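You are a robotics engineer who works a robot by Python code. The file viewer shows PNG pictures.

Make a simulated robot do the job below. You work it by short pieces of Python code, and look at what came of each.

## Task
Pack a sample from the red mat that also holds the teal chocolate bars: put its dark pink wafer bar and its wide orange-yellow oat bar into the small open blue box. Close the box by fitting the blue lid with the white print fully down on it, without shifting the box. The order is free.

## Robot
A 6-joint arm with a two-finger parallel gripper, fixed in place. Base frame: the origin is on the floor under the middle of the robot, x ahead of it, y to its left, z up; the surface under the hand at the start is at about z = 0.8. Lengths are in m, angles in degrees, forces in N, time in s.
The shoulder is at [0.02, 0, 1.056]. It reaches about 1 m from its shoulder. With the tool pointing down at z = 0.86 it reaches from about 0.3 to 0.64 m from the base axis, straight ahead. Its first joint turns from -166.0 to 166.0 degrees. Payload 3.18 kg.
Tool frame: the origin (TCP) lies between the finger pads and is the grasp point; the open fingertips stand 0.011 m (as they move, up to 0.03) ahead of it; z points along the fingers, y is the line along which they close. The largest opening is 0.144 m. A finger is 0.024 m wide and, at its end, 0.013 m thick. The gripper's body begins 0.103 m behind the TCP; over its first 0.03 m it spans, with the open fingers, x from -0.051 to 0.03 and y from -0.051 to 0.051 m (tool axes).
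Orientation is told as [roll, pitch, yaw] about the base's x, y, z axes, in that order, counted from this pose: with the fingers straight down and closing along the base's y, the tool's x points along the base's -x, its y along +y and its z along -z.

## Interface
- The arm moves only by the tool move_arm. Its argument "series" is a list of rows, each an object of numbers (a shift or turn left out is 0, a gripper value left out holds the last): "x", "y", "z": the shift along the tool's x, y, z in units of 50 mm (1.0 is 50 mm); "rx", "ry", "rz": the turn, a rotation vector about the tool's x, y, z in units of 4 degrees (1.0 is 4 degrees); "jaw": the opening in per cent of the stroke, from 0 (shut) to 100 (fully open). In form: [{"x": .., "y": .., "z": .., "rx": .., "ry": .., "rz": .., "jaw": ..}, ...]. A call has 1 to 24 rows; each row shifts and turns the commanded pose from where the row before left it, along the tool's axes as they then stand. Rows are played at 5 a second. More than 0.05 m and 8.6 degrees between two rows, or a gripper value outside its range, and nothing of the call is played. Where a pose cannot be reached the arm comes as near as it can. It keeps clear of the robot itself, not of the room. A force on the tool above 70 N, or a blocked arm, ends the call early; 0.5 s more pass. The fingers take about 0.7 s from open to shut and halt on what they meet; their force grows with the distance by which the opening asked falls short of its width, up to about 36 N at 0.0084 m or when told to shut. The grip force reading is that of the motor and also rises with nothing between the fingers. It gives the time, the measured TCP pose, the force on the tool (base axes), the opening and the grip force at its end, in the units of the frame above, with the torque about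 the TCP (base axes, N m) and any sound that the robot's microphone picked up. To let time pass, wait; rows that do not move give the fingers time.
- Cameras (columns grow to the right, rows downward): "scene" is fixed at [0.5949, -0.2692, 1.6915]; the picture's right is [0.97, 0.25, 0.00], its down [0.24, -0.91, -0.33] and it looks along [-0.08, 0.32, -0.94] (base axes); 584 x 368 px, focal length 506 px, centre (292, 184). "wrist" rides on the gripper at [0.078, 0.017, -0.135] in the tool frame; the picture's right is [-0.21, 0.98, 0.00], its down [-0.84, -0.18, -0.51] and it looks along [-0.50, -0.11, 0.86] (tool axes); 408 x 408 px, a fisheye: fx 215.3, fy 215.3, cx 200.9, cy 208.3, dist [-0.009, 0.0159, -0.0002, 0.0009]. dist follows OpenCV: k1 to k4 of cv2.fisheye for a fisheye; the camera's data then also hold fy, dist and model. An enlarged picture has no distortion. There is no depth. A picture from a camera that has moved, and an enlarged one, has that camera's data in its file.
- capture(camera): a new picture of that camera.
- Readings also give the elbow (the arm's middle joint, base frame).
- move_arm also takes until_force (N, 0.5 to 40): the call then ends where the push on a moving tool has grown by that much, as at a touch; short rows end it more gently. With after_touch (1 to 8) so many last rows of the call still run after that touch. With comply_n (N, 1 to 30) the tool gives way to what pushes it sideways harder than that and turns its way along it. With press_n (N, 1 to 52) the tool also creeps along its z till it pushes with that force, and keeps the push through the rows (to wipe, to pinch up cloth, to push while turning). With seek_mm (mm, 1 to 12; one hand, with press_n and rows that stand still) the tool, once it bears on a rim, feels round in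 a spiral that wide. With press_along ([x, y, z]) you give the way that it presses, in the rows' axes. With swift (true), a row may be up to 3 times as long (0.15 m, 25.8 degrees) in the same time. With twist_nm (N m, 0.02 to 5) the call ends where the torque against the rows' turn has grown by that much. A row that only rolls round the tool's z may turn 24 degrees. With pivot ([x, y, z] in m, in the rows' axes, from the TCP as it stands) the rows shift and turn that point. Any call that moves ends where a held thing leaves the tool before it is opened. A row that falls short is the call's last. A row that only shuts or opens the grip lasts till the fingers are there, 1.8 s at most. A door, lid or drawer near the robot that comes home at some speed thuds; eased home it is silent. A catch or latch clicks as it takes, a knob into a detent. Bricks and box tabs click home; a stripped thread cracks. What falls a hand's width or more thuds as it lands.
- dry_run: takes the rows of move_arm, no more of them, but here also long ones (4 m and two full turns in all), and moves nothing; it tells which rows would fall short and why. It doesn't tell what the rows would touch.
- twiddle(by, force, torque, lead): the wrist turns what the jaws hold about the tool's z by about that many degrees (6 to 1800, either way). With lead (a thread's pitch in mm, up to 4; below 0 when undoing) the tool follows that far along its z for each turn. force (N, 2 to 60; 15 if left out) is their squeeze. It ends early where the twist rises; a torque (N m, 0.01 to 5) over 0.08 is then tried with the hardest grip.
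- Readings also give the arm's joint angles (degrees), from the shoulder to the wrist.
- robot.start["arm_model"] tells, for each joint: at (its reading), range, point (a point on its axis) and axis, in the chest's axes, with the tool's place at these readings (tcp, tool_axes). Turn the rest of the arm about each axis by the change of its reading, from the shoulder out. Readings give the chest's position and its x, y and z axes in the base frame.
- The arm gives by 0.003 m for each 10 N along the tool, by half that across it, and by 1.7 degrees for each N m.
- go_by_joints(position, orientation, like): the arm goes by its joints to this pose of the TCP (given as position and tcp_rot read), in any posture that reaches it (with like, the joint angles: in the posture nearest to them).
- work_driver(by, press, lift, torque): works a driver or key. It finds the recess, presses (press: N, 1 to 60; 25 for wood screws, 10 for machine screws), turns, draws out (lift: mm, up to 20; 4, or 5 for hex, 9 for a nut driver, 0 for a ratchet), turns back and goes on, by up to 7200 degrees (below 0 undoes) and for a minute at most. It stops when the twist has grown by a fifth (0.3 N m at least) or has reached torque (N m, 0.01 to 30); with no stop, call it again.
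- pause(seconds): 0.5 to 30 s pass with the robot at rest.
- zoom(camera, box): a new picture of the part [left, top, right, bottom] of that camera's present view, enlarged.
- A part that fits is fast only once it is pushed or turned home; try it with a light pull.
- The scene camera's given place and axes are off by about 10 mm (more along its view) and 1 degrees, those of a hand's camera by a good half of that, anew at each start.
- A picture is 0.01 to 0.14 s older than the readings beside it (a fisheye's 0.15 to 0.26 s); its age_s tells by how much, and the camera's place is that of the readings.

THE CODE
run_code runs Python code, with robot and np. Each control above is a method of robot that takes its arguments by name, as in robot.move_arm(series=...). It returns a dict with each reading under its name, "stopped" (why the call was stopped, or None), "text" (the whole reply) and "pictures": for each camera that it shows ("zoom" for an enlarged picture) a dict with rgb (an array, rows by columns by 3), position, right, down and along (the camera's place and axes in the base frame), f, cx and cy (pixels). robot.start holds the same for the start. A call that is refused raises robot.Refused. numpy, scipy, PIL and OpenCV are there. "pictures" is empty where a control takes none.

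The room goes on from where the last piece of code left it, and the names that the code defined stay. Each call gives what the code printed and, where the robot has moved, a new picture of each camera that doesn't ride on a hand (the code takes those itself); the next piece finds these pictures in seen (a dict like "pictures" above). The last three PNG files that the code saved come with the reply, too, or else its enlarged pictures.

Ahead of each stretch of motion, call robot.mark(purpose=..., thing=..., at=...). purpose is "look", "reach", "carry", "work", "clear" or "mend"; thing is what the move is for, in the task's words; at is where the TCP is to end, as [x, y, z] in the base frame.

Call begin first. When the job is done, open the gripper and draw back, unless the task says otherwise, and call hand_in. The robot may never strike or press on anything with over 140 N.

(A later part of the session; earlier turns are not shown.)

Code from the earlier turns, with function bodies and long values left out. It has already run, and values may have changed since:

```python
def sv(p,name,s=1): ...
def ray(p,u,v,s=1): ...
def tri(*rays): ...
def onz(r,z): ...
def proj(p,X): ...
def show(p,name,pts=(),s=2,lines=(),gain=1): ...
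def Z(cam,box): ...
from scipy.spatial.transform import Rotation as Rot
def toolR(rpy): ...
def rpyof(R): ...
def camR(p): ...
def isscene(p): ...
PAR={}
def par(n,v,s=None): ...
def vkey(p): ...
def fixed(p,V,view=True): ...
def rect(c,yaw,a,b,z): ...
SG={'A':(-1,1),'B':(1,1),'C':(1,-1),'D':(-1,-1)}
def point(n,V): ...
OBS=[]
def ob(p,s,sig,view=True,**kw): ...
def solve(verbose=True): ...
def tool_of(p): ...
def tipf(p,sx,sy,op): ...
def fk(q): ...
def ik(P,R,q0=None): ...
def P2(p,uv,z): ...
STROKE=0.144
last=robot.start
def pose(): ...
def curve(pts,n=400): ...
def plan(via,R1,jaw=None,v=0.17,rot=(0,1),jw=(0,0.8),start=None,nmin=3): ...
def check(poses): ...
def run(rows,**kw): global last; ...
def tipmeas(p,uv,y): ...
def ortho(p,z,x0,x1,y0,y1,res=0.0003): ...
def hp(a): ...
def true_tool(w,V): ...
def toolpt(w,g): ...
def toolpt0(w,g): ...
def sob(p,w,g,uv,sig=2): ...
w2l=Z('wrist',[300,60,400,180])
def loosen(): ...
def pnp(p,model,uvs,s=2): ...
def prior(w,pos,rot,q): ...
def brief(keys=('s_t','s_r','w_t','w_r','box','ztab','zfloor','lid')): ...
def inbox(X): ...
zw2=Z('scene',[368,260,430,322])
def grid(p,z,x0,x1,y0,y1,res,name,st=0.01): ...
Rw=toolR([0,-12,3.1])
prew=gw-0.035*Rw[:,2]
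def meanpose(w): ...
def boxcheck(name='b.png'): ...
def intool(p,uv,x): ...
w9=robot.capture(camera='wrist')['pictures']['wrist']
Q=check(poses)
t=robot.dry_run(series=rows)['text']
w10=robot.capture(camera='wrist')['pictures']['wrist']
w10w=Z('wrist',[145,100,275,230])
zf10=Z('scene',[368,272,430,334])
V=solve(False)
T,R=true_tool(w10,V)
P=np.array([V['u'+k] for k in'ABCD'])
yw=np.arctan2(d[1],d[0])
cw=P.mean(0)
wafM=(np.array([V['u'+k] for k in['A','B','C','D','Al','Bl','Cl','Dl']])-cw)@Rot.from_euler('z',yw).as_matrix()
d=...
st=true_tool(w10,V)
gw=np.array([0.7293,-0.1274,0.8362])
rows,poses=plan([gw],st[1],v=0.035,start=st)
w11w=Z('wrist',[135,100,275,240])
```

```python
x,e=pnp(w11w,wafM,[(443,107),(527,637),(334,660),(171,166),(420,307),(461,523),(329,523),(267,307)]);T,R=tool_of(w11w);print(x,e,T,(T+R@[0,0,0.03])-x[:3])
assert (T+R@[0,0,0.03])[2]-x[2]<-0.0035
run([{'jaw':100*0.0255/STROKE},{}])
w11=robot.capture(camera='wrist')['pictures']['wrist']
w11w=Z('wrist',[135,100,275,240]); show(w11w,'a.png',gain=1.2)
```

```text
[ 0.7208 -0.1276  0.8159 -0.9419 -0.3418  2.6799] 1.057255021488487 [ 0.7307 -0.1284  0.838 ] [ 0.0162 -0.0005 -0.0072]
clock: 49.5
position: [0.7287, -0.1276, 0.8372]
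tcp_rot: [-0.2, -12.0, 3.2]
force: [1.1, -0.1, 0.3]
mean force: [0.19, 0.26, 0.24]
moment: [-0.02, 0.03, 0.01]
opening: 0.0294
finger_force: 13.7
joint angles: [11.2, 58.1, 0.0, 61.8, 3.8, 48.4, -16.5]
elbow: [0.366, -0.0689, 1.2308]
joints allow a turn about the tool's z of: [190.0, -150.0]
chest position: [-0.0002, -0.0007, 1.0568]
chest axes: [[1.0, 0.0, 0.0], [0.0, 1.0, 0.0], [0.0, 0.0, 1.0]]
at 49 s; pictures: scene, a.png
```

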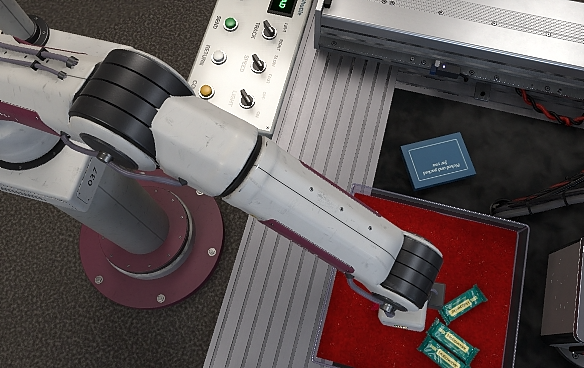

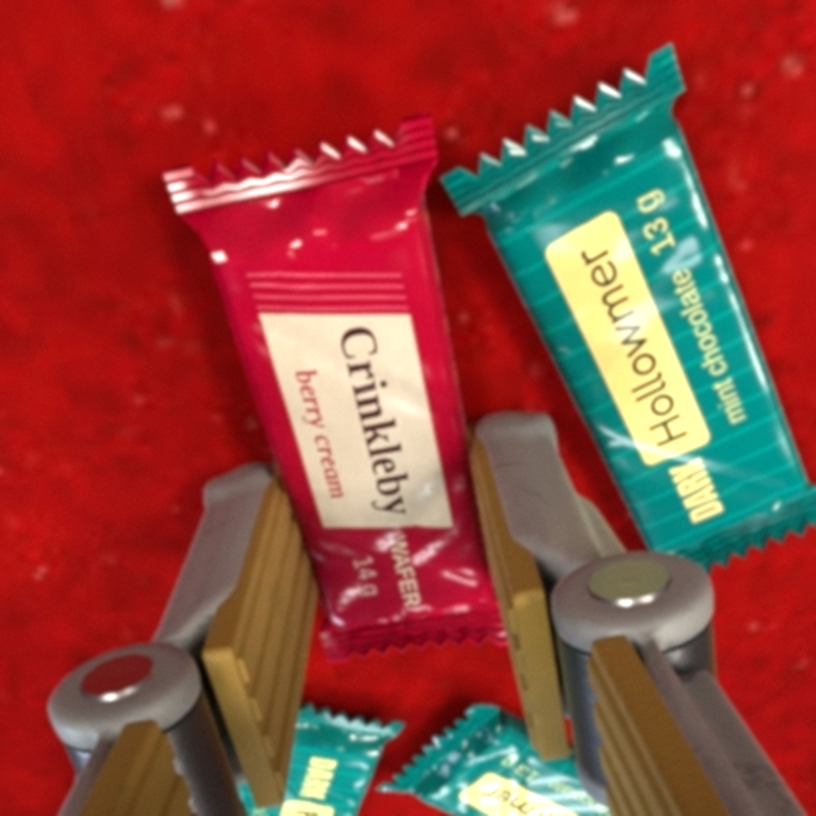

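```python
x,e=pnp(w11w,wafM[[0,2,3,4,5,6,7]],[(433,115),(326,661),(163,171),(411,313),(454,528),(322,528),(258,312)]);T,R=tool_of(w11w);print(x,e,T,rpyof(R))
waf_t=R.T@(x[:3]-T)
Rb=toolR([0,-12,-12.1+rpyof(R)[2]-x[5]])
place=np.array([0.5052,0.0205,0.8127+0.013])-Rb@waf_t; above=place+[0,0,0.024]; print(place)
st=meanpose(w11);P=st[0]
rows,poses=plan([P+[-0.004,0,0.05],P+[-0.02,0.01,0.09],above+[0.035,-0.022,0.055],above+[0,0,0.04],above],Rb,v=0.16,rot=(0.15,0.85),start=st); Q=check(poses)
print(np.array([p for p,r in poses]))
t=robot.dry_run(series=rows)['text'];print(t)
assert Q[:,5].max()<54.7 and 'every row' in t
robot.mark(purpose='carry',thing='dark pink wafer bar',at=[float(x) for x in place])
run(rows+[{}])
w12=robot.capture(camera='wrist')['pictures']['wrist']
w12b=Z('wrist',[120,75,295,250]); show(fixed(w12b,V),'a.png',[point('box'+k+s,V) for k in'ABCD' for s in('','i')],gain=1.2)
z12=boxcheck()
```

```text
[ 0.7199 -0.1281  0.8156  0.2234 -0.3017  2.5805] 1.1725709604397139 [ 0.7293 -0.1276  0.8375] [ -0.188  -12.1537   3.0193]
[0.5145 0.0186 0.8476]
n 14 jmin [ -3.9  25.1  -0.   61.6  -8.   23.5 -16.4] jmax [ 11.2  57.6   0.  117.3   3.7  51.9  22.6]
[[ 0.7281 -0.1273  0.8441]
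 [ 0.7263 -0.1269  0.8598]
 [ 0.7209 -0.1243  0.8837]
 [ 0.705  -0.1139  0.9076]
 [ 0.6812 -0.0974  0.9185]
 [ 0.6562 -0.0796  0.9232]
 [ 0.6309 -0.0617  0.9251]
 [ 0.6055 -0.0437  0.9253]
 [ 0.5801 -0.0258  0.9241]
 [ 0.5546 -0.0082  0.9212]
 [ 0.53    0.0084  0.9126]
 [ 0.5172  0.0169  0.894 ]
 [ 0.5147  0.0184  0.8785]
 [ 0.5145  0.0186  0.8716]]
every row is in reach
clock: 52.6
position: [0.5137, 0.0184, 0.8705]
tcp_rot: [0.0, -11.9, -11.7]
force: [-0.4, -0.1, 0.4]
moment: [-0.03, 0.02, 0.0]
opening: 0.0294
finger_force: 13.1
joint angles: [-3.7, 27.9, 0.0, 117.4, -8.1, 23.3, 22.6]
elbow: [0.2376, 0.0134, 1.3859]
joints allow a turn about the tool's z of: [150.0, -190.0]
chest position: [-0.0002, -0.0007, 1.0568]
chest axes: [[1.0, 0.0, 0.0], [0.0, 1.0, 0.0], [0.0, 0.0, 1.0]]
at 53 s; pictures: scene, a.png, b.png
```

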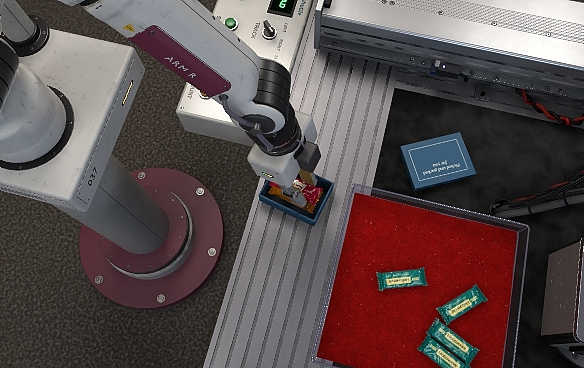

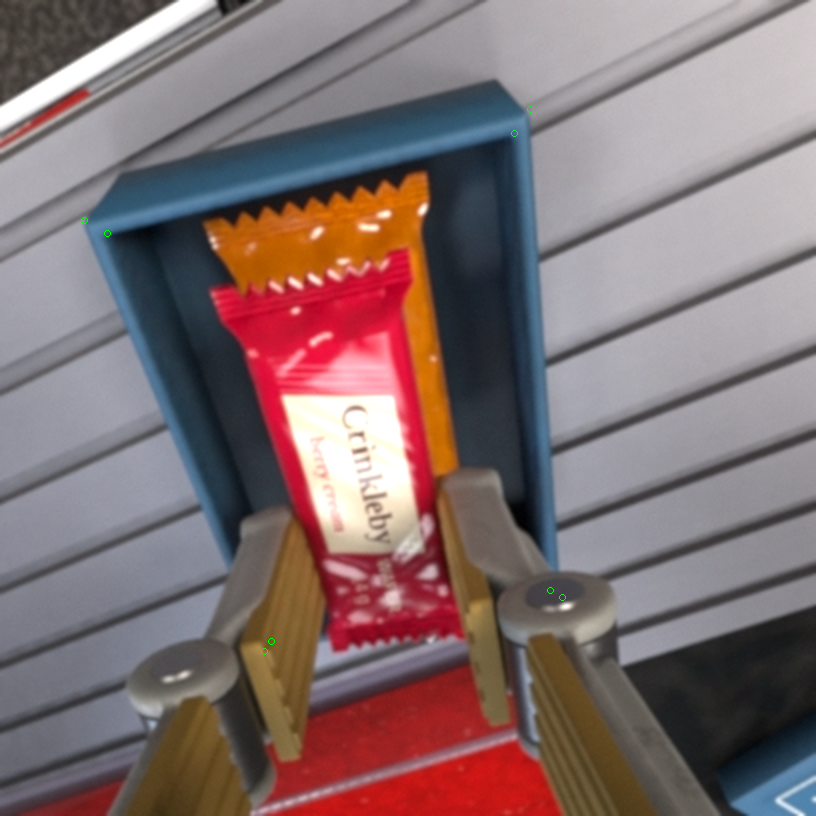

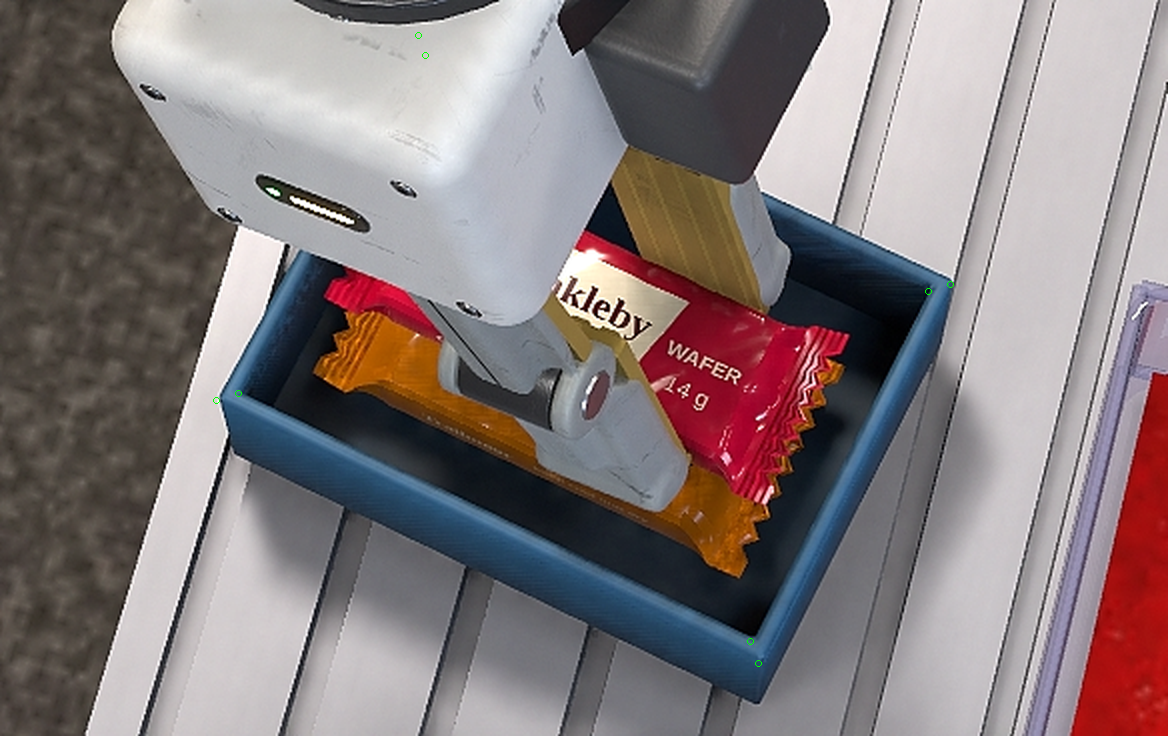

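```python
st=meanpose(w12);print(st[0])
tg=np.array([0.5148,0.0186,0.8478])
rows,poses=plan([tg+[0,0,0.004]],st[1],v=0.035,start=st)
r2,_=plan([tg],st[1],v=0.009,start=poses[-1])
run(rows+r2,until_force=2)
assert last['position'][2]<0.853
robot.mark(purpose='clear',thing='dark pink wafer bar',at=[float(x) for x in tg])
run([{'jaw':100*0.034/STROKE},{}])
w13=robot.capture(camera='wrist')['pictures']['wrist']
w13b=Z('wrist',[105,75,305,275]); show(fixed(w13b,V),'a.png',[],gain=1.2)
z13=boxcheck()
zl2=Z('scene',[398,124,480,200]);show(fixed(zl2,V),'c.png',[point('lid'+k+s,V) for k in'ABCD' for s in('','p','b')],gain=1.4)
```

```text
[0.5142 0.0174 0.871 ]
clock: 55.0
position: [0.5153, 0.0194, 0.8502]
tcp_rot: [0.0, -11.9, -11.7]
force: [0.7, 0.7, 0.1]
moment: [0.02, -0.04, 0.02]
opening: 0.0294
finger_force: 13.4
joint angles: [-4.0, 30.5, 0.0, 117.8, -9.4, 20.3, 24.2]
elbow: [0.2506, 0.0146, 1.3738]
joints allow a turn about the tool's z of: [150.0, -190.0]
chest position: [-0.0002, -0.0007, 1.0568]
chest axes: [[1.0, 0.0, 0.0], [0.0, 1.0, 0.0], [0.0, 0.0, 1.0]]
stopped in row 7: the force on the tool changed by as much as was asked; the commanded pose now lies on the row's line, as far along as the tool got
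clock: 56.0
position: [0.5152, 0.0193, 0.8502]
tcp_rot: [0.0, -11.9, -11.7]
force: [-0.3, -0.6, 0.2]
mean force: [-0.17, 0.03, 0.23]
moment: [0.01, 0.01, -0.03]
opening: 0.0336
finger_force: 0.0
joint angles: [-4.0, 30.5, 0.0, 117.8, -9.4, 20.3, 24.2]
elbow: [0.2506, 0.0146, 1.3738]
joints allow a turn about the tool's z of: [150.0, -190.0]
chest position: [-0.0002, -0.0007, 1.0568]
chest axes: [[1.0, 0.0, 0.0], [0.0, 1.0, 0.0], [0.0, 0.0, 1.0]]
at 56 s; pictures: scene, a.png, b.png, c.png
```

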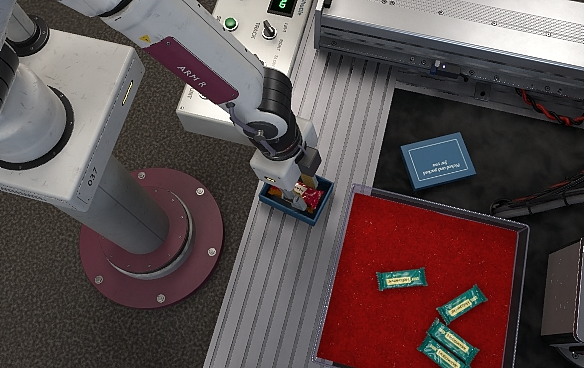

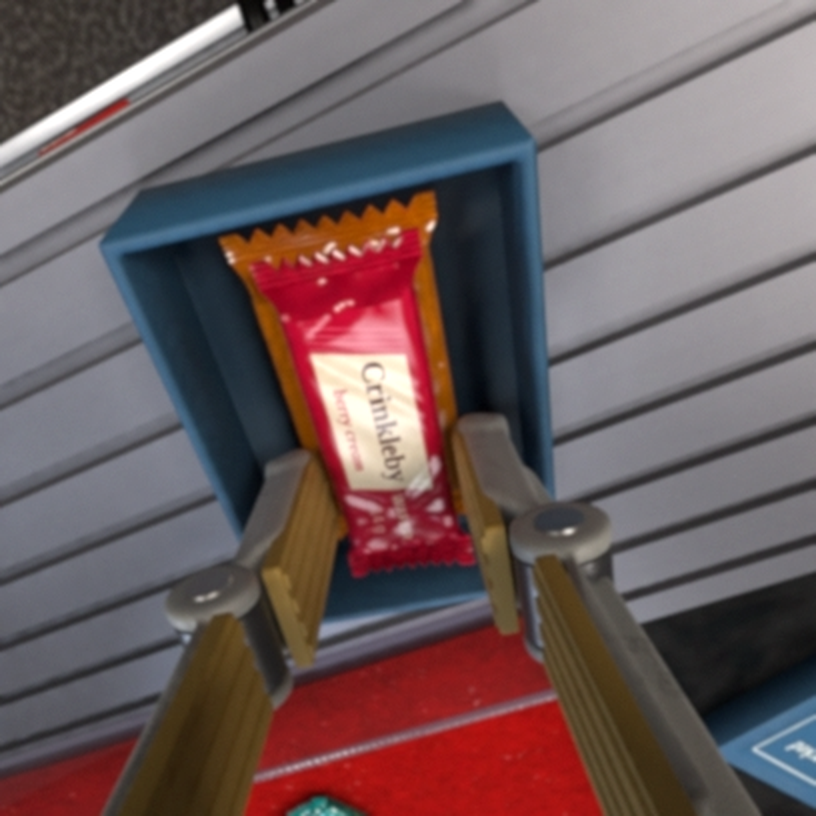

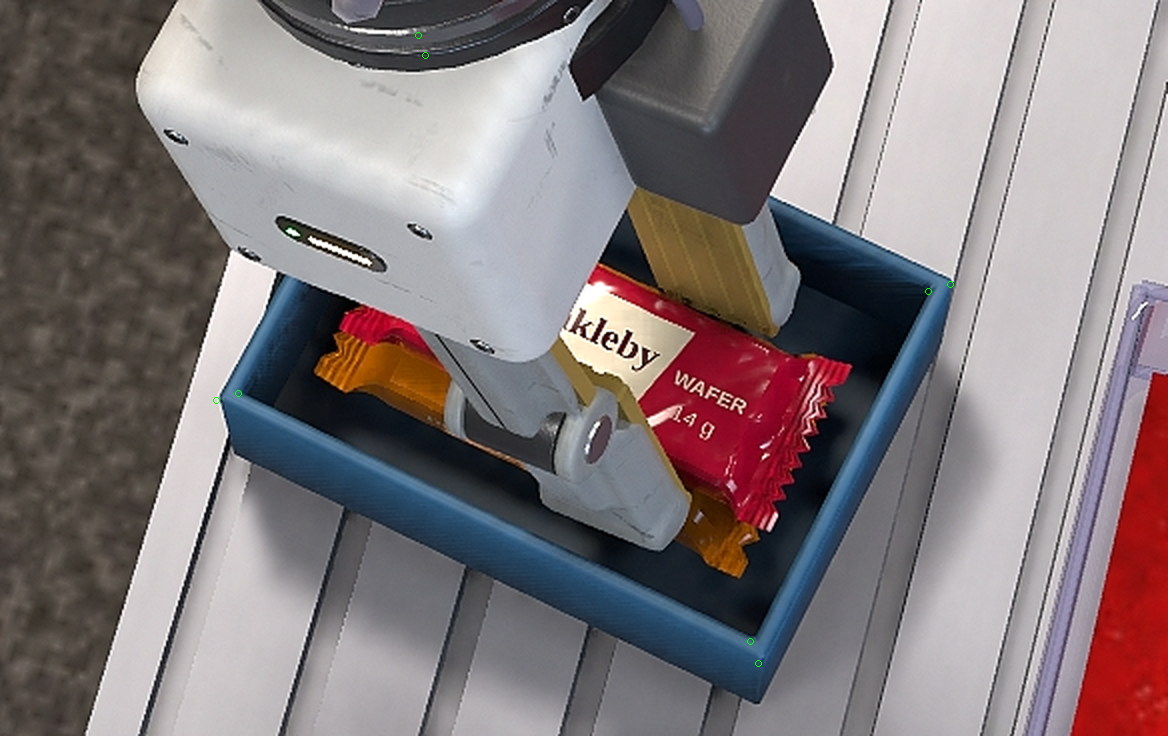

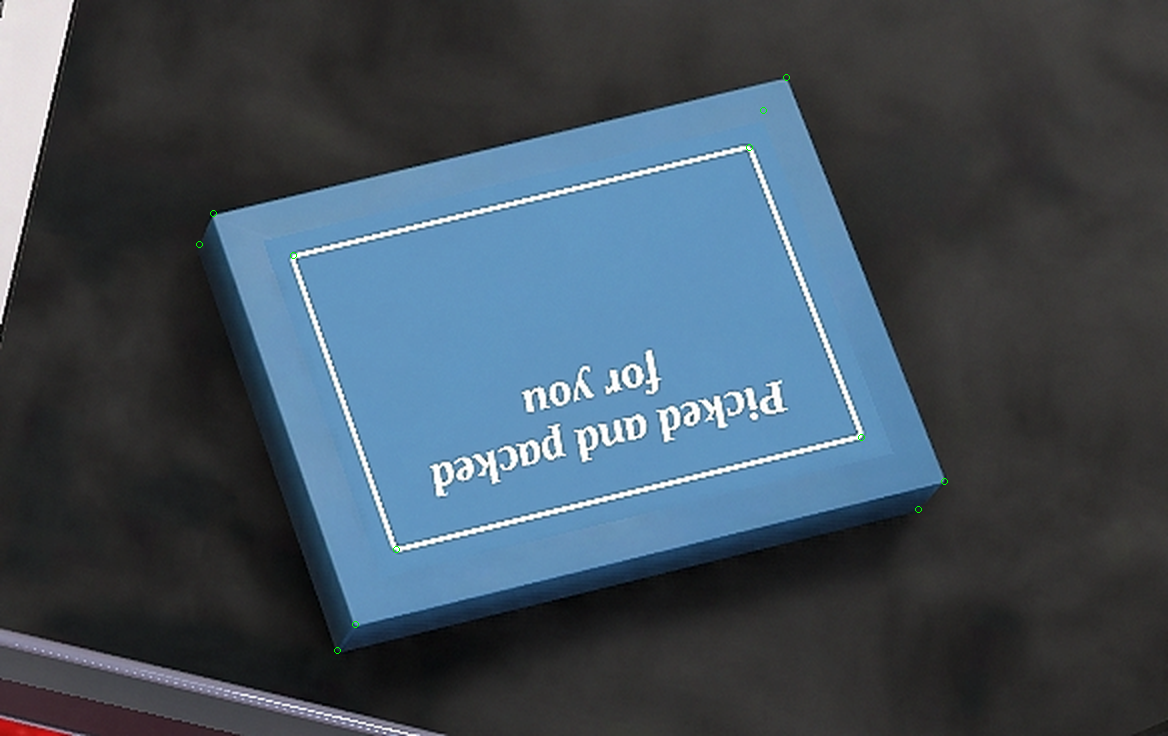

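```python
par('box2',V['box'][:3])
def b2(n):
    def f(V):
        W=dict(V);W['box']=np.r_[V['box2'],V['box'][3:]];return point(n,W)
    return f
def ob2(p,sig,**kw):
    for n,uv in kw.items(): OBS.append((p,b2('box'+n),np.array(uv)/2,sig/2,True))
ob(w13b,2,2,kBl=(433,490),kA=(417,228),kD=(250,263),kC=(355,579))
prior(w13,last['position'],last['tcp_rot'],last['joint angles'])
ob(z13,2,2,kBl=(695,333),kC=(770,531),kD=(338,326)); PAR['kA']=(PAR['kA'][0],np.array([.1,.1,.02]))
ob2(w13b,2,A=(537,142),D=(100,243),Ab=(501,101),Db=(141,190),Ai=(519,163),Di=(122,255))
ob2(z13,2.5,B=(952,282),D=(218,397),Db=(231,455),Cb=(757,705),Bi=(928,288),Ci=(754,638),Di=(243,392))
sob(z13,w13,lambda V:V['scLL'],(249,254),1.5);sob(z13,w13,lambda V:V['scLR'],(482,346),1.5);sob(z13,w13,lambda V:V['scUR'],(420,231),1.5)
ob(zl2,2,1.5,lidAp=(293,256),lidBp=(750,147),lidCp=(862,437),lidDp=(396,550),lidA=(213,214),lidB=(786,78),lidC=(944,481),lidD=(356,625))
V=solve(False);brief();print(V['box2'],V['kBl'],V['kC'],V['kD'])
print(pnp(w13b,wafM[[0,2,3,4,5,6,7]],[(417,228),(355,579),(250,263),(404,354),(433,490),(350,490),(309,353)]),tool_of(w13b)[0],true_tool(w13,V)[0])
# tray rim beside the lid: scene ray against the plane through the wrist's view of that rim
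f1=fixed(w2l,V);o,d1=ray(f1,172,200,2);_,d2=ray(f1,148,780,2);nrm=np.cross(d1,d2)
for uv in[(10,633),(400,727)]:
    so,sd=ray(fixed(zl2,V),*uv,2);print(so+sd*((o-so)@nrm)/(sd@nrm))
```

```text
s_t [-0.0068 -0.0147  0.0214]
s_r [-0.0076 -0.0174 -0.0002]
w_t [-0.001   0.0056  0.0037]
w_r [-0.0029 -0.0046  0.0028]
box [ 0.5046  0.0202 -0.2113  0.1096  0.0798  0.8297  0.003 ]
ztab [0.7957]
zfloor [0.8002]
lid [0.7399 0.1454 0.5001 0.115  0.0852 0.8133 0.798  0.0913 0.0611]
v0.3611,0.0207,1.0923 [ 0.0003 -0.0002 -0.     -0.0004 -0.0019 -0.0012]
v0.6409,0.0106,1.0056 [-0.0009 -0.0001  0.0012  0.0007  0.0069  0.0006]
v0.6653,0.0107,0.9497 [ 0.0001 -0.0001 -0.0008 -0.0019 -0.0006 -0.0009]
v0.4027,0.0552,0.9985 [ 0.0001  0.0001  0.0005  0.0003 -0.0023 -0.    ]
v0.3994,0.0593,0.9467 [0.0002 0.0003 0.0002 0.0007 0.0004 0.0008]
v0.6175,-0.1169,0.9911 [-0.0004  0.0002 -0.      0.0002  0.0003  0.0003]
v0.4165,0.0567,0.9651 [ 0.0001  0.0002 -0.0008  0.0004  0.0005  0.0009]
[ 0.5049  0.0206 -0.2103] [0.5236 0.0277 0.8274] [ 0.5458 -0.0043  0.8237] [0.4592 0.0141 0.8226]
(array([  0.5066,   0.0202,   0.8265,   1.2523,  -2.9201, -11.6605]), np.float64(0.6924525818819518)) [0.5152 0.0186 0.8494] [0.5155 0.0195 0.8488]
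[0.6468 0.0547 0.8356]
[0.718  0.0553 0.8339]
at 56 s; pictures: none, as the robot has not moved
```

```python
st=true_tool(w13,V);P=st[0]
Rl=toolR([0,-12.2,np.degrees(V['lid'][2])])
gl=np.r_[V['lid'][:2],0.8055]-0.027*Rl[:,2]; prel=gl-0.028*Rl[:,2]
rows,poses=plan([P+[0,0,0.03],P+[0,0,0.05],P+[0.02,0.012,0.062],prel+[-0.04,-0.022,0.05],prel-0.03*Rl[:,2],prel],Rl,v=0.16,start=st,rot=(0.13,0.88))
for r,(p,_) in zip(rows,poses): r['jaw']=float(100*np.interp(p[0],[0.52,0.64],[0.034,0.101])/STROKE)
Q=check(poses);print(np.array([p for p,r in poses]));t=robot.dry_run(series=rows)['text'];print(t)
assert Q[:,5].max()<54.7 and 'every row' in t
robot.mark(purpose='reach',thing='blue lid with the white print',at=[float(x) for x in gl])
run(rows+[{}]);print(prel)
w14=robot.capture(camera='wrist')['pictures']['wrist']
w14l=Z('wrist',[125,90,285,250]); show(fixed(w14l,V),'a.png',[point('lid'+k+s,V) for k in'ABCD' for s in('','b')],gain=1.2)
```

```text
n 14 jmin [ -9.7  25.9  -0.   59.3  -8.9  21.3 -21.8] jmax [ -4.   57.4   0.  117.6   5.   52.5  23.6]
[[0.5155 0.0195 0.8551]
 [0.5155 0.0195 0.8695]
 [0.5174 0.0206 0.8919]
 [0.5368 0.0319 0.9062]
 [0.5614 0.0459 0.9087]
 [0.5861 0.0598 0.9094]
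 [0.6109 0.0736 0.9092]
 [0.6356 0.0875 0.9081]
 [0.6603 0.1013 0.906 ]
 [0.6849 0.115  0.902 ]
 [0.7084 0.128  0.8932]
 [0.723  0.1361 0.8784]
 [0.7283 0.139  0.8654]
 [0.7297 0.1398 0.8593]]
every row is in reach
clock: 59.2
position: [0.7308, 0.1402, 0.8623]
tcp_rot: [0.0, -12.3, 28.8]
force: [0.5, 0.3, -1.2]
moment: [0.0, 0.0, -0.03]
opening: 0.1011
finger_force: 0.0
joint angles: [-9.6, 57.3, 0.0, 59.1, 5.0, 52.0, -21.8]
elbow: [0.3676, 0.0548, 1.2355]
joints allow a turn about the tool's z of: [190.0, -150.0]
chest position: [-0.0002, -0.0007, 1.0568]
chest axes: [[1.0, 0.0, 0.0], [0.0, 1.0, 0.0], [0.0, 0.0, 1.0]]
[0.7297 0.1398 0.8593]
at 59 s; pictures: scene, a.png
```

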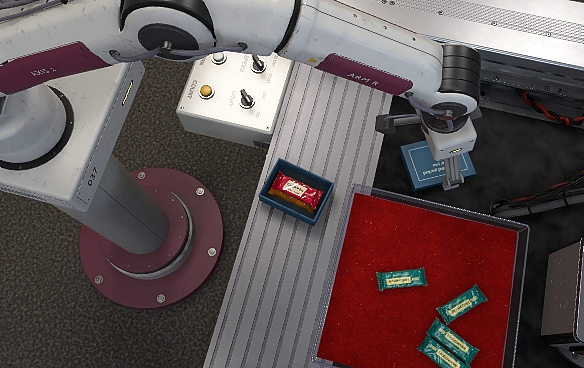

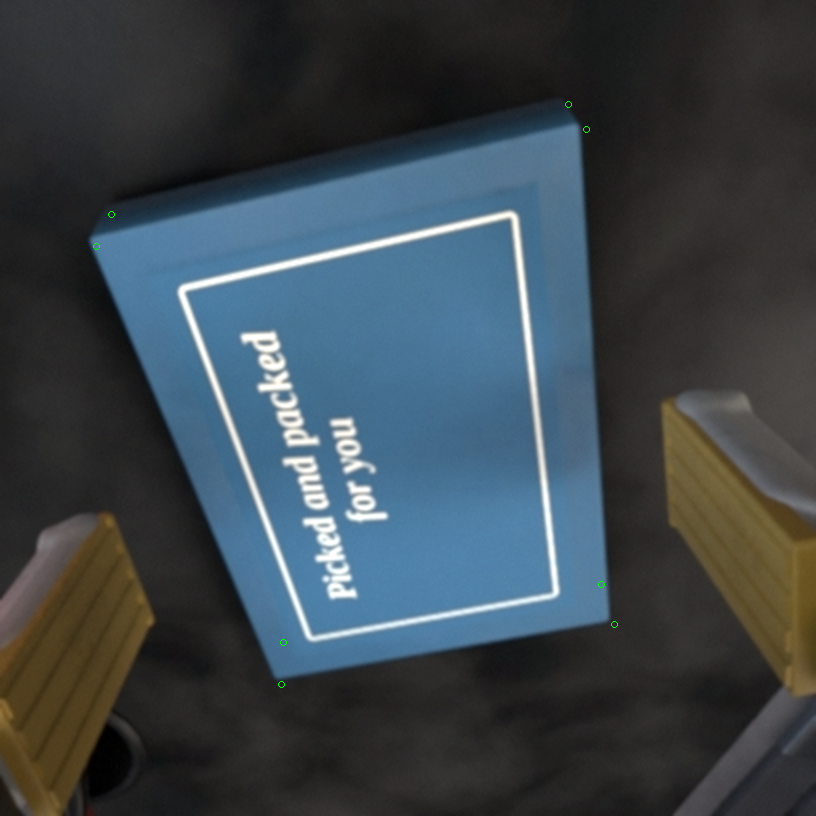

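```python
ob(w14l,2,1.5,lidA=(581,123),lidB=(610,621),lidC=(275,679),lidD=(88,238),lidAp=(515,213),lidBp=(557,595),lidCp=(310,639),lidDp=(181,289))
prior(w14,last['position'],last['tcp_rot'],last['joint angles'])
par('tz3',0.0235,0.002)
for uv,sx,sy in[((110,512),1,-1),((155,621),-1,-1),((662,400),1,1),((668,522),-1,1)]:
    OBS.append((w14l,toolpt0(w14,lambda V,sx=sx,sy=sy:np.array([sx*V['tip'][0],sy*.0505,V['tz3'][0]])),np.array(uv)/2,1.2,False))
V=solve(False);brief();print(V['tz3'])
T,R=true_tool(w14,V);print(T,rpyof(R),meanpose(w14)[0])
z14=boxcheck()
zf14=Z('scene',[398,124,480,200]);show(fixed(zf14,V),'c.png',[T+R@V[k] for k in('scLL','scLR','scUR')],gain=1.2)
```

```text
s_t [-0.0066 -0.0147  0.0221]
s_r [-0.0077 -0.0177  0.0001]
w_t [-0.001   0.0057  0.0039]
w_r [-0.0029 -0.0047  0.0026]
box [ 0.5046  0.0201 -0.2114  0.1095  0.0797  0.8297  0.003 ]
ztab [0.7958]
zfloor [0.8002]
lid [0.7398 0.1451 0.4996 0.1149 0.0852 0.8132 0.7979 0.0911 0.061 ]
v0.3611,0.0207,1.0923 [ 0.0004 -0.0002 -0.0001 -0.0005 -0.0016 -0.0014]
v0.6409,0.0106,1.0056 [-0.0011 -0.0002  0.0012  0.0006  0.0074  0.0004]
v0.6653,0.0107,0.9497 [-0.0001 -0.0002 -0.0009 -0.002  -0.0003 -0.0009]
v0.4027,0.0552,0.9985 [ 0.0001  0.0001  0.0005  0.0002 -0.0022 -0.0001]
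v0.3994,0.0593,0.9467 [0.0002 0.0002 0.0002 0.0007 0.0005 0.0007]
v0.6175,-0.1169,0.9911 [-0.0006  0.0002 -0.      0.0002  0.0004  0.0003]
v0.4165,0.0567,0.9651 [ 0.0001  0.0001 -0.0008  0.0003  0.0005  0.0008]
v0.6307,0.1028,0.9769 [ 0.0003  0.0003  0.0002  0.0003 -0.0009  0.0009]
[0.024]
[0.7313 0.1395 0.862 ] [ -0.036  -12.3738  28.7871] [0.7309 0.1391 0.8617]
at 59 s; pictures: b.png, c.png
```

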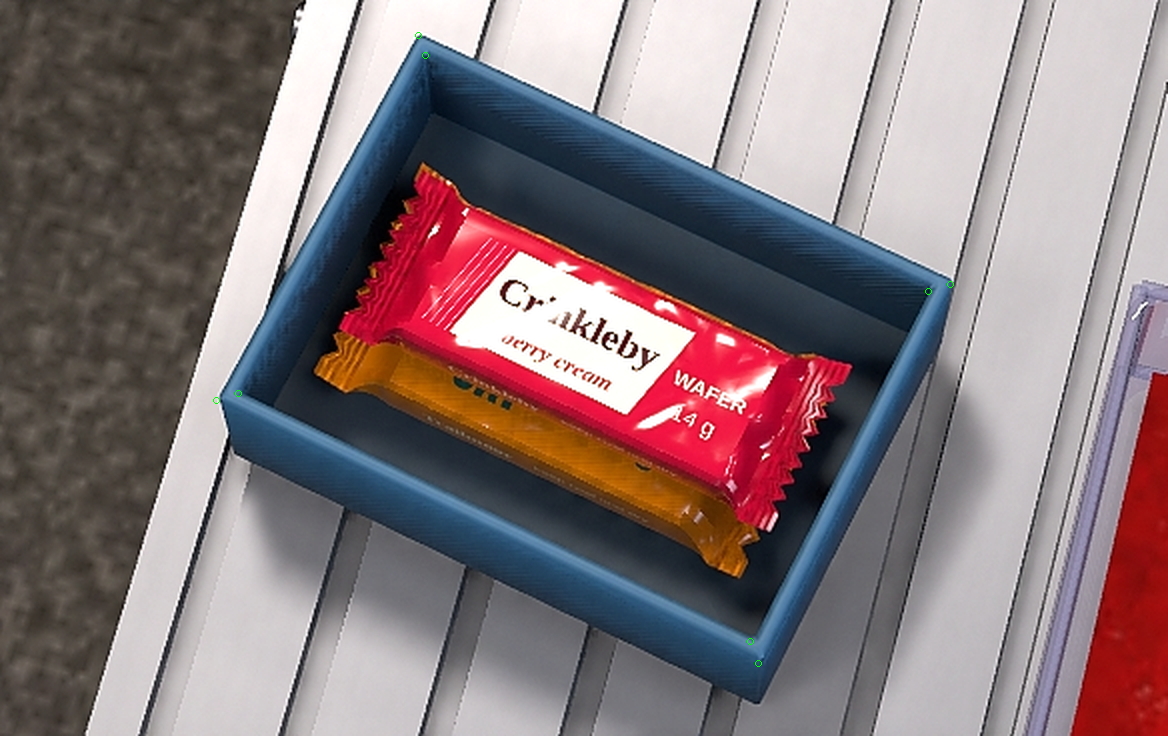

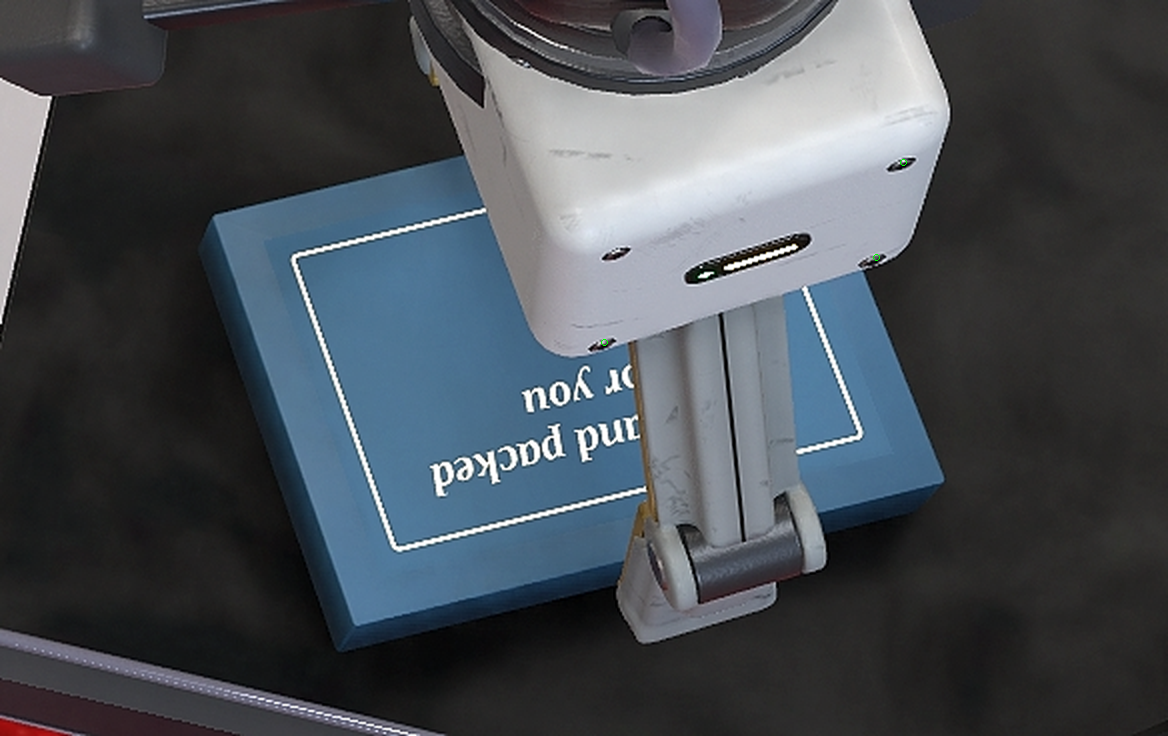

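```python
st=true_tool(w14,V);ya=V['lid'][2]
gl=rect(V['lid'],ya,0.001,0,0.805)-0.027*st[1][:,2]
rows,poses=plan([gl],st[1],v=0.05,start=st,jaw=0.096);check(poses)
run(rows);print(gl)
assert abs(last['force'][2])<3
run([{'jaw':100*0.0785/STROKE},{},{}])
w15=robot.capture(camera='wrist')['pictures']['wrist']
w15l=Z('wrist',[115,90,295,270]); show(fixed(w15l,V),'a.png',[],gain=1.2)
zf15=Z('scene',[420,150,482,206]);show(zf15,'c.png',gain=1.6)
```

```text
n 5 jmin [ -9.8  57.7  -0.   57.9   5.1  50.1 -21.9] jmax [ -9.7  60.4   0.   58.8   5.2  51.9 -21.8]
clock: 60.5
position: [0.7331, 0.1434, 0.8296]
tcp_rot: [0.0, -12.3, 28.8]
force: [0.1, 0.4, 0.2]
moment: [0.0, 0.0, 0.02]
opening: 0.0974
finger_force: 0.1
joint angles: [-9.9, 60.2, 0.0, 58.6, 5.1, 49.6, -21.8]
elbow: [0.3739, 0.0613, 1.2157]
joints allow a turn about the tool's z of: [190.0, -150.0]
chest position: [-0.0002, -0.0007, 1.0568]
chest axes: [[1.0, 0.0, 0.0], [0.0, 1.0, 0.0], [0.0, 0.0, 1.0]]
[0.7356 0.1428 0.8314]
clock: 61.6
position: [0.7332, 0.1434, 0.8296]
tcp_rot: [0.0, -12.3, 28.8]
force: [0.4, -1.1, -0.2]
mean force: [-0.1, -0.11, -0.01]
moment: [0.02, 0.0, 0.03]
opening: 0.0856
finger_force: 21.2
joint angles: [-9.9, 60.2, 0.0, 58.6, 5.1, 49.5, -21.8]
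elbow: [0.3757, 0.0609, 1.2157]
joints allow a turn about the tool's z of: [190.0, -150.0]
chest position: [-0.0002, -0.0007, 1.0568]
chest axes: [[1.0, 0.0, 0.0], [0.0, 1.0, 0.0], [0.0, 0.0, 1.0]]
at 62 s; pictures: scene, a.png, c.png
```

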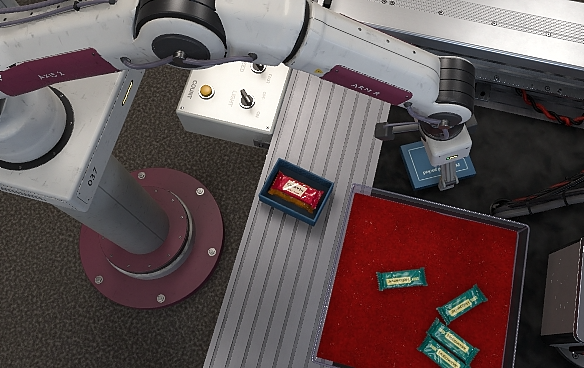

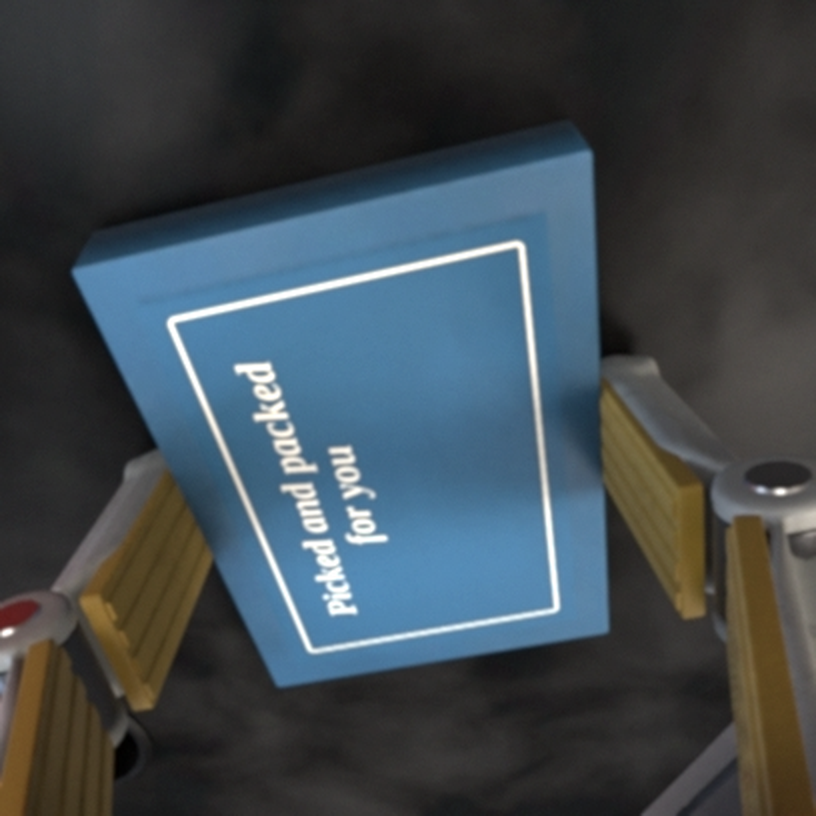

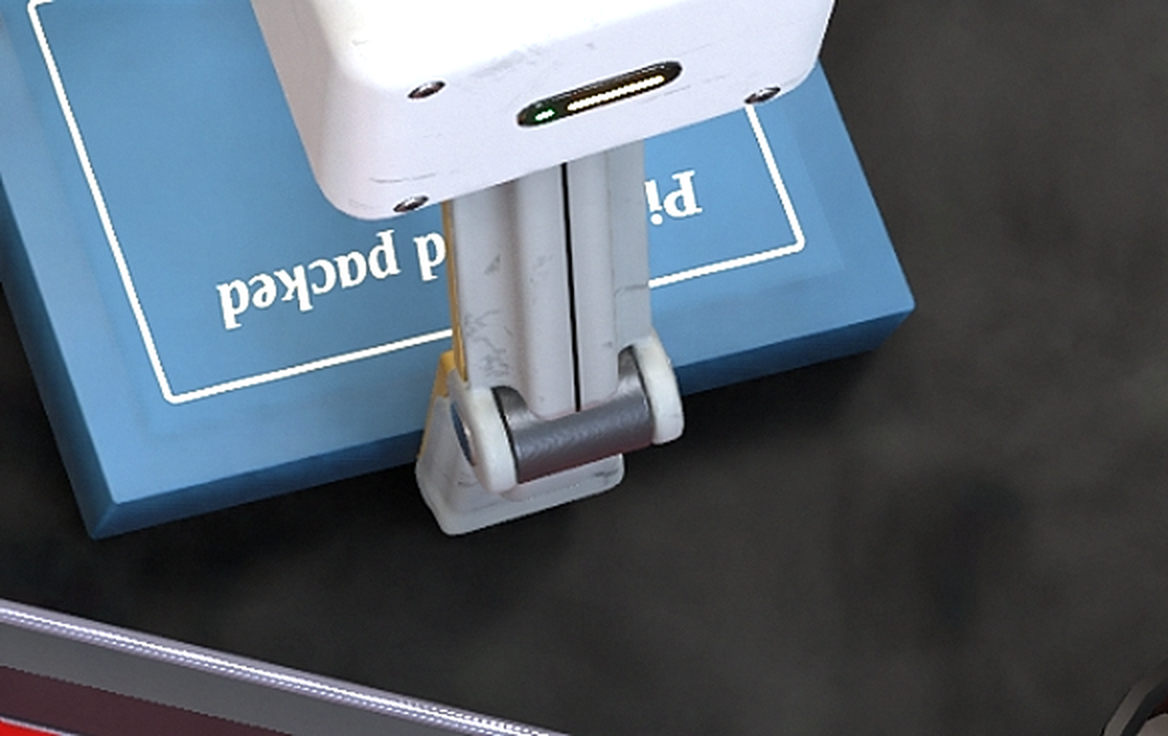

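```python
L=V['lid'];lidM={k+s:np.array([SG[k][0]*a/2,SG[k][1]*b/2,z]) for k in'ABCD' for s,a,b,z in(('',L[3],L[4],0),('p',L[7],L[8],0),('b',L[3],L[4],L[6]-L[5]))}
uv=dict(A=(594,150),B=(609,632),C=(278,688),D=(70,270),Ap=(521,243),Bp=(558,609),Cp=(312,651),Dp=(170,321),Ab=(570,120),Db=(95,230))
x,e=pnp(w15l,[lidM[k] for k in uv],list(uv.values()));T,R=tool_of(w15l);print(x,e,T,rpyof(R))
lid_t=R.T@(x[:3]-T);lid_R=R.T@Rot.from_euler('xyz',[0,0,x[5]],degrees=True).as_matrix()
Rb=Rot.from_euler('z',V['box2'][2]).as_matrix()@lid_R.T;print(rpyof(Rb))
seat=np.r_[V['box2'][:2],V['box'][5]+0.002]-Rb@lid_t; above=seat+[0,0,0.023]
st=meanpose(w15);P=st[0]
rows,poses=plan([P+[-0.003,0,0.04],P+[-0.015,-0.005,0.082],above+[0.04,0.025,0.045],above+[0,0,0.035],above],Rb,v=0.14,rot=(0.2,0.88),start=st); Q=check(poses)
print(np.array([p for p,r in poses]))
t=robot.dry_run(series=rows)['text'];print(t)
assert Q[:,5].max()<54.7 and 'every row' in t
robot.mark(purpose='carry',thing='blue lid with the white print',at=[float(x) for x in seat])
run(rows+[{}]);print(above)
w16=robot.capture(camera='wrist')['pictures']['wrist']
w16l=Z('wrist',[115,90,295,270]); show(fixed(w16l,V),'a.png',[],gain=1.2)
z16=Z('scene',[254,146,338,230]);show(z16,'b.png',gain=1.3)
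w16e=Z('wrist',[130,85,270,185]);show(w16e,'c.png',gain=1.6)
```

```text
[ 0.7398  0.1463  0.8138  0.2146  0.0735 28.5876] 1.6021287703644305 [0.7351 0.1436 0.8293] [  0.0337 -12.3561  28.6222]
[  0.0337 -12.3561 -12.0224]
n 16 jmin [ -9.9  24.2  -0.   58.5  -9.5  21.5 -21.9] jmax [ -4.5  59.8   0.  120.5   5.1  52.1  25. ]
[[0.7338 0.1433 0.8351]
 [0.7325 0.1431 0.8471]
 [0.7288 0.1418 0.8654]
 [0.7171 0.1365 0.887 ]
 [0.6966 0.1264 0.9002]
 [0.6735 0.1148 0.9066]
 [0.65   0.1028 0.91  ]
 [0.6264 0.0907 0.912 ]
 [0.6028 0.0785 0.9128]
 [0.5793 0.0661 0.9128]
 [0.5559 0.0536 0.912 ]
 [0.5327 0.0408 0.9096]
 [0.5119 0.0289 0.9018]
 [0.5019 0.0229 0.8875]
 [0.4998 0.0216 0.8757]
 [0.4996 0.0215 0.8703]]
every row is in reach
clock: 65.2
position: [0.499, 0.0203, 0.8691]
tcp_rot: [0.3, -12.2, -12.2]
force: [0.4, -0.3, 0.4]
moment: [-0.03, -0.01, 0.01]
opening: 0.0856
finger_force: 21.7
joint angles: [-4.2, 26.5, 0.0, 120.5, -8.7, 21.4, 24.2]
elbow: [0.2291, 0.0176, 1.3901]
joints allow a turn about the tool's z of: [150.0, -200.0]
chest position: [-0.0002, -0.0007, 1.0568]
chest axes: [[1.0, 0.0, 0.0], [0.0, 1.0, 0.0], [0.0, 0.0, 1.0]]
[0.4996 0.0215 0.8703]
at 65 s; pictures: scene, a.png, b.png, c.png
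```

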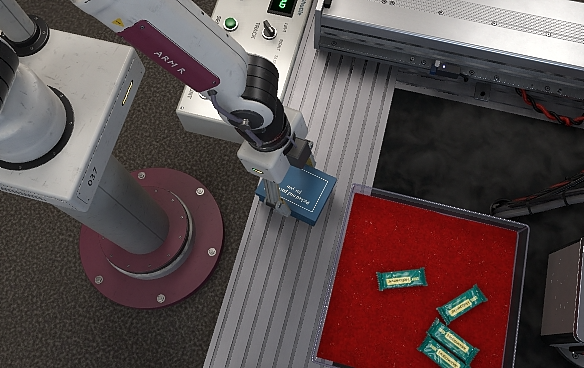

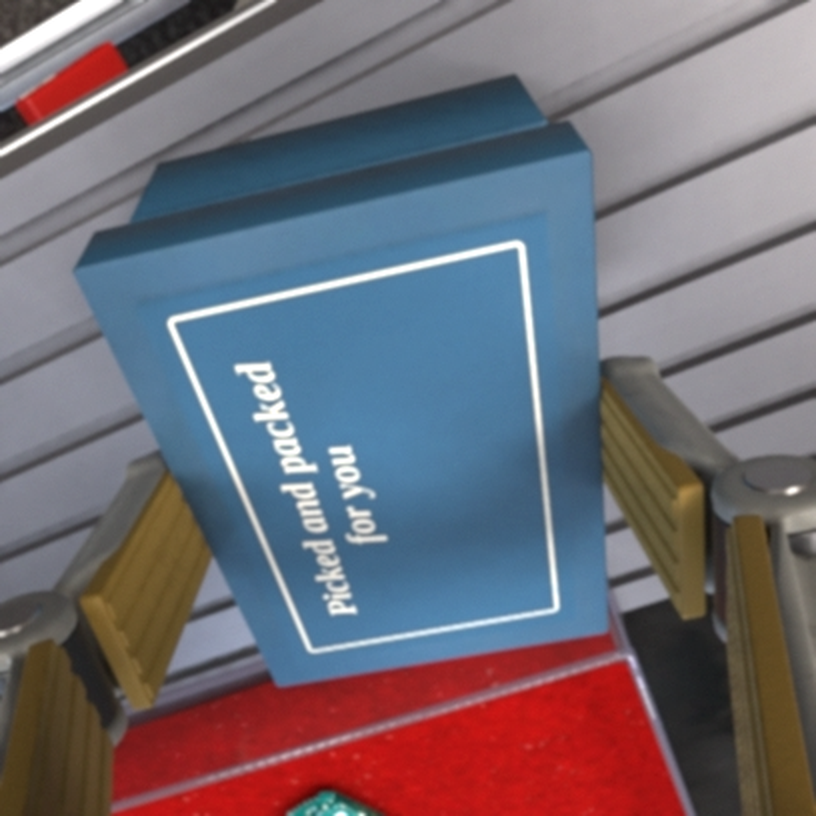

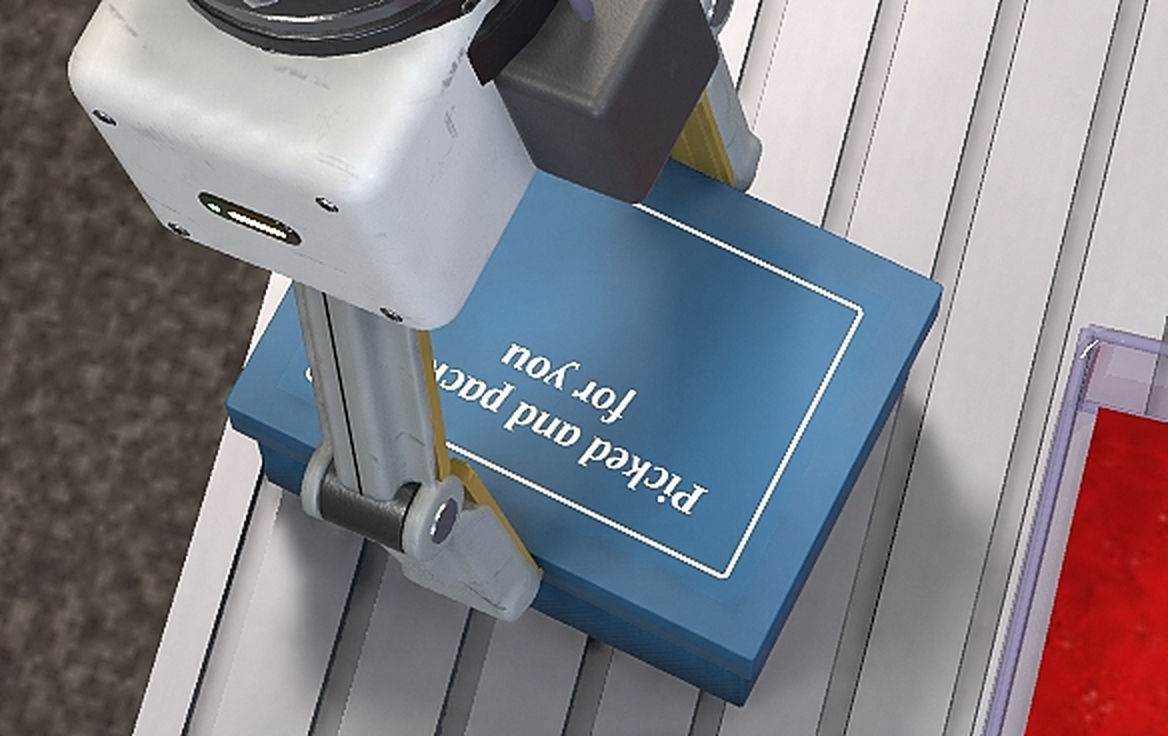

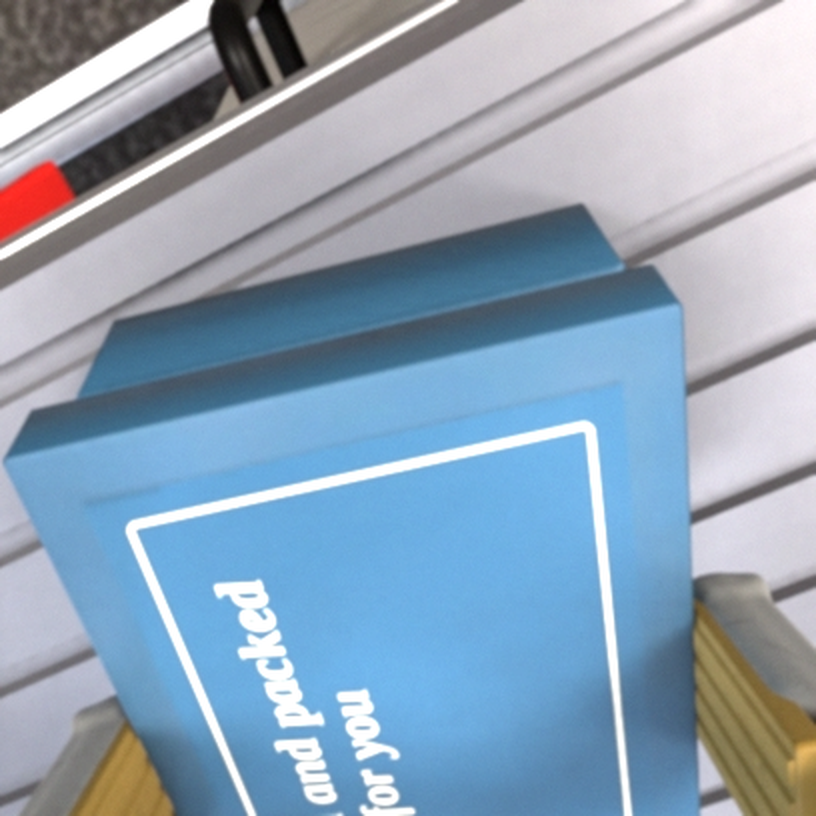

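```python
def hl(key,n):
    def f(V):
        L=V['lid'];sx,sy=SG[n[0]];a,b=(L[7],L[8]) if n[1:]=='p' else (L[3],L[4])
        return V[key][:3]+Rot.from_euler('xyz',V[key][3:]).apply([sx*a/2,sy*b/2,L[6]-L[5] if n[1:]=='b' else 0])
    return f
def obl(key,p,sig,**kw):
    if key not in PAR: par(key,[0.505,0.02,0.853,0,0,-0.21])
    for n,uv in kw.items(): OBS.append((p,hl(key,n),np.array(uv)/2,sig/2,True))
ob(w16,2,2);prior(w16,last['position'],last['tcp_rot'],last['joint angles'])
obl('h1',w16l,1.5,A=(594,150),B=(609,632),C=(278,688),D=(72,270),Ap=(521,243),Bp=(558,609),Cp=(312,651),Dp=(170,321))
obl('h1',w16e,1.5,A=(683,302),D=(3,461),Ab=(654,264),Db=(32,410),Ap=(591,426),Dp=(131,527))
obl('h1',z16,1.5,B=(942,286),C=(754,661),D=(226,404),Db=(232,430),Bp=(862,312),Cp=(725,577))
ob2(w16e,1.5,Ab=(583,202),Db=(114,322));ob2(z16,2,Db=(266,479),Cb=(742,707))
ob2(z14,2,A=(419,34),B=(952,281),D=(218,397),Db=(231,454),Cb=(757,705),Ai=(429,53),Bi=(928,288),Ci=(754,638),Di=(243,392))
sob(z16,w16,lambda V:V['scLL'],(178,230),1.5);sob(z16,w16,lambda V:V['scLR'],(391,315),1.5);sob(z16,w16,lambda V:V['scUR'],(327,205),1.5)
V=solve(False);brief();print(V['box2'])
def inbox(X):
    b=V['box2'];return Rot.from_euler('z',-b[2]).apply(np.array(X)-[b[0],b[1],V['box'][5]])
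def rep(key):
    h=V[key];print('lid in box',inbox(h[:3]),np.degrees(h[3:]-[0,0,V['box2'][2]]))
    for k in'ABCD': print(k,(inbox(hl(key,k+'b')(V))-inbox(b2('box'+k)(V)))*1000)
rep('h1');T,R=true_tool(w16,V);print(T,rpyof(R))
```

```text
s_t [-0.0065 -0.0154  0.0217]
s_r [-0.0084 -0.0179  0.0001]
w_t [-0.001   0.0057  0.0039]
w_r [-0.0028 -0.0044  0.0026]
box [ 0.5046  0.0201 -0.2113  0.1095  0.0796  0.8297  0.003 ]
ztab [0.7957]
zfloor [0.8002]
lid [0.7398 0.1451 0.4997 0.1149 0.0852 0.8133 0.7972 0.091  0.061 ]
v0.3611,0.0207,1.0923 [ 0.0003 -0.0002 -0.0001 -0.0007 -0.0018 -0.0015]
v0.6409,0.0106,1.0056 [-0.0011 -0.0002  0.0012  0.0008  0.0073  0.0004]
v0.6653,0.0107,0.9497 [-0.     -0.0002 -0.0008 -0.0016 -0.0003 -0.001 ]
v0.4027,0.0552,0.9985 [ 0.0001  0.0001  0.0004  0.0002 -0.002  -0.    ]
v0.3994,0.0593,0.9467 [0.0002 0.0002 0.0001 0.0008 0.0006 0.0008]
v0.6175,-0.1169,0.9911 [-0.0006  0.0002 -0.      0.0001  0.0005  0.0003]
v0.4165,0.0567,0.9651 [ 0.0001  0.0001 -0.0009  0.0004  0.0008  0.0012]
v0.6307,0.1028,0.9769 [ 0.0004  0.0003  0.0002  0.0003 -0.001   0.0008]
v0.4021,0.0591,0.9856 [-0.0001 -0.0001  0.0002 -0.0004 -0.0005 -0.0003]
[ 0.5048  0.0206 -0.2088]
lid in box [ 0.0006 -0.0011  0.0243] [ 0.2623  0.1076 -0.2507]
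A [-1.9287  2.0515  8.5   ]
B [3.5227 1.5486 8.2841]
C [ 3.1492 -4.083   7.894 ]
D [-2.3023 -3.5801  8.11  ]
[0.4997 0.0204 0.8698] [  0.278  -12.2234 -12.2531]
at 65 s; pictures: none, as the robot has not moved
```

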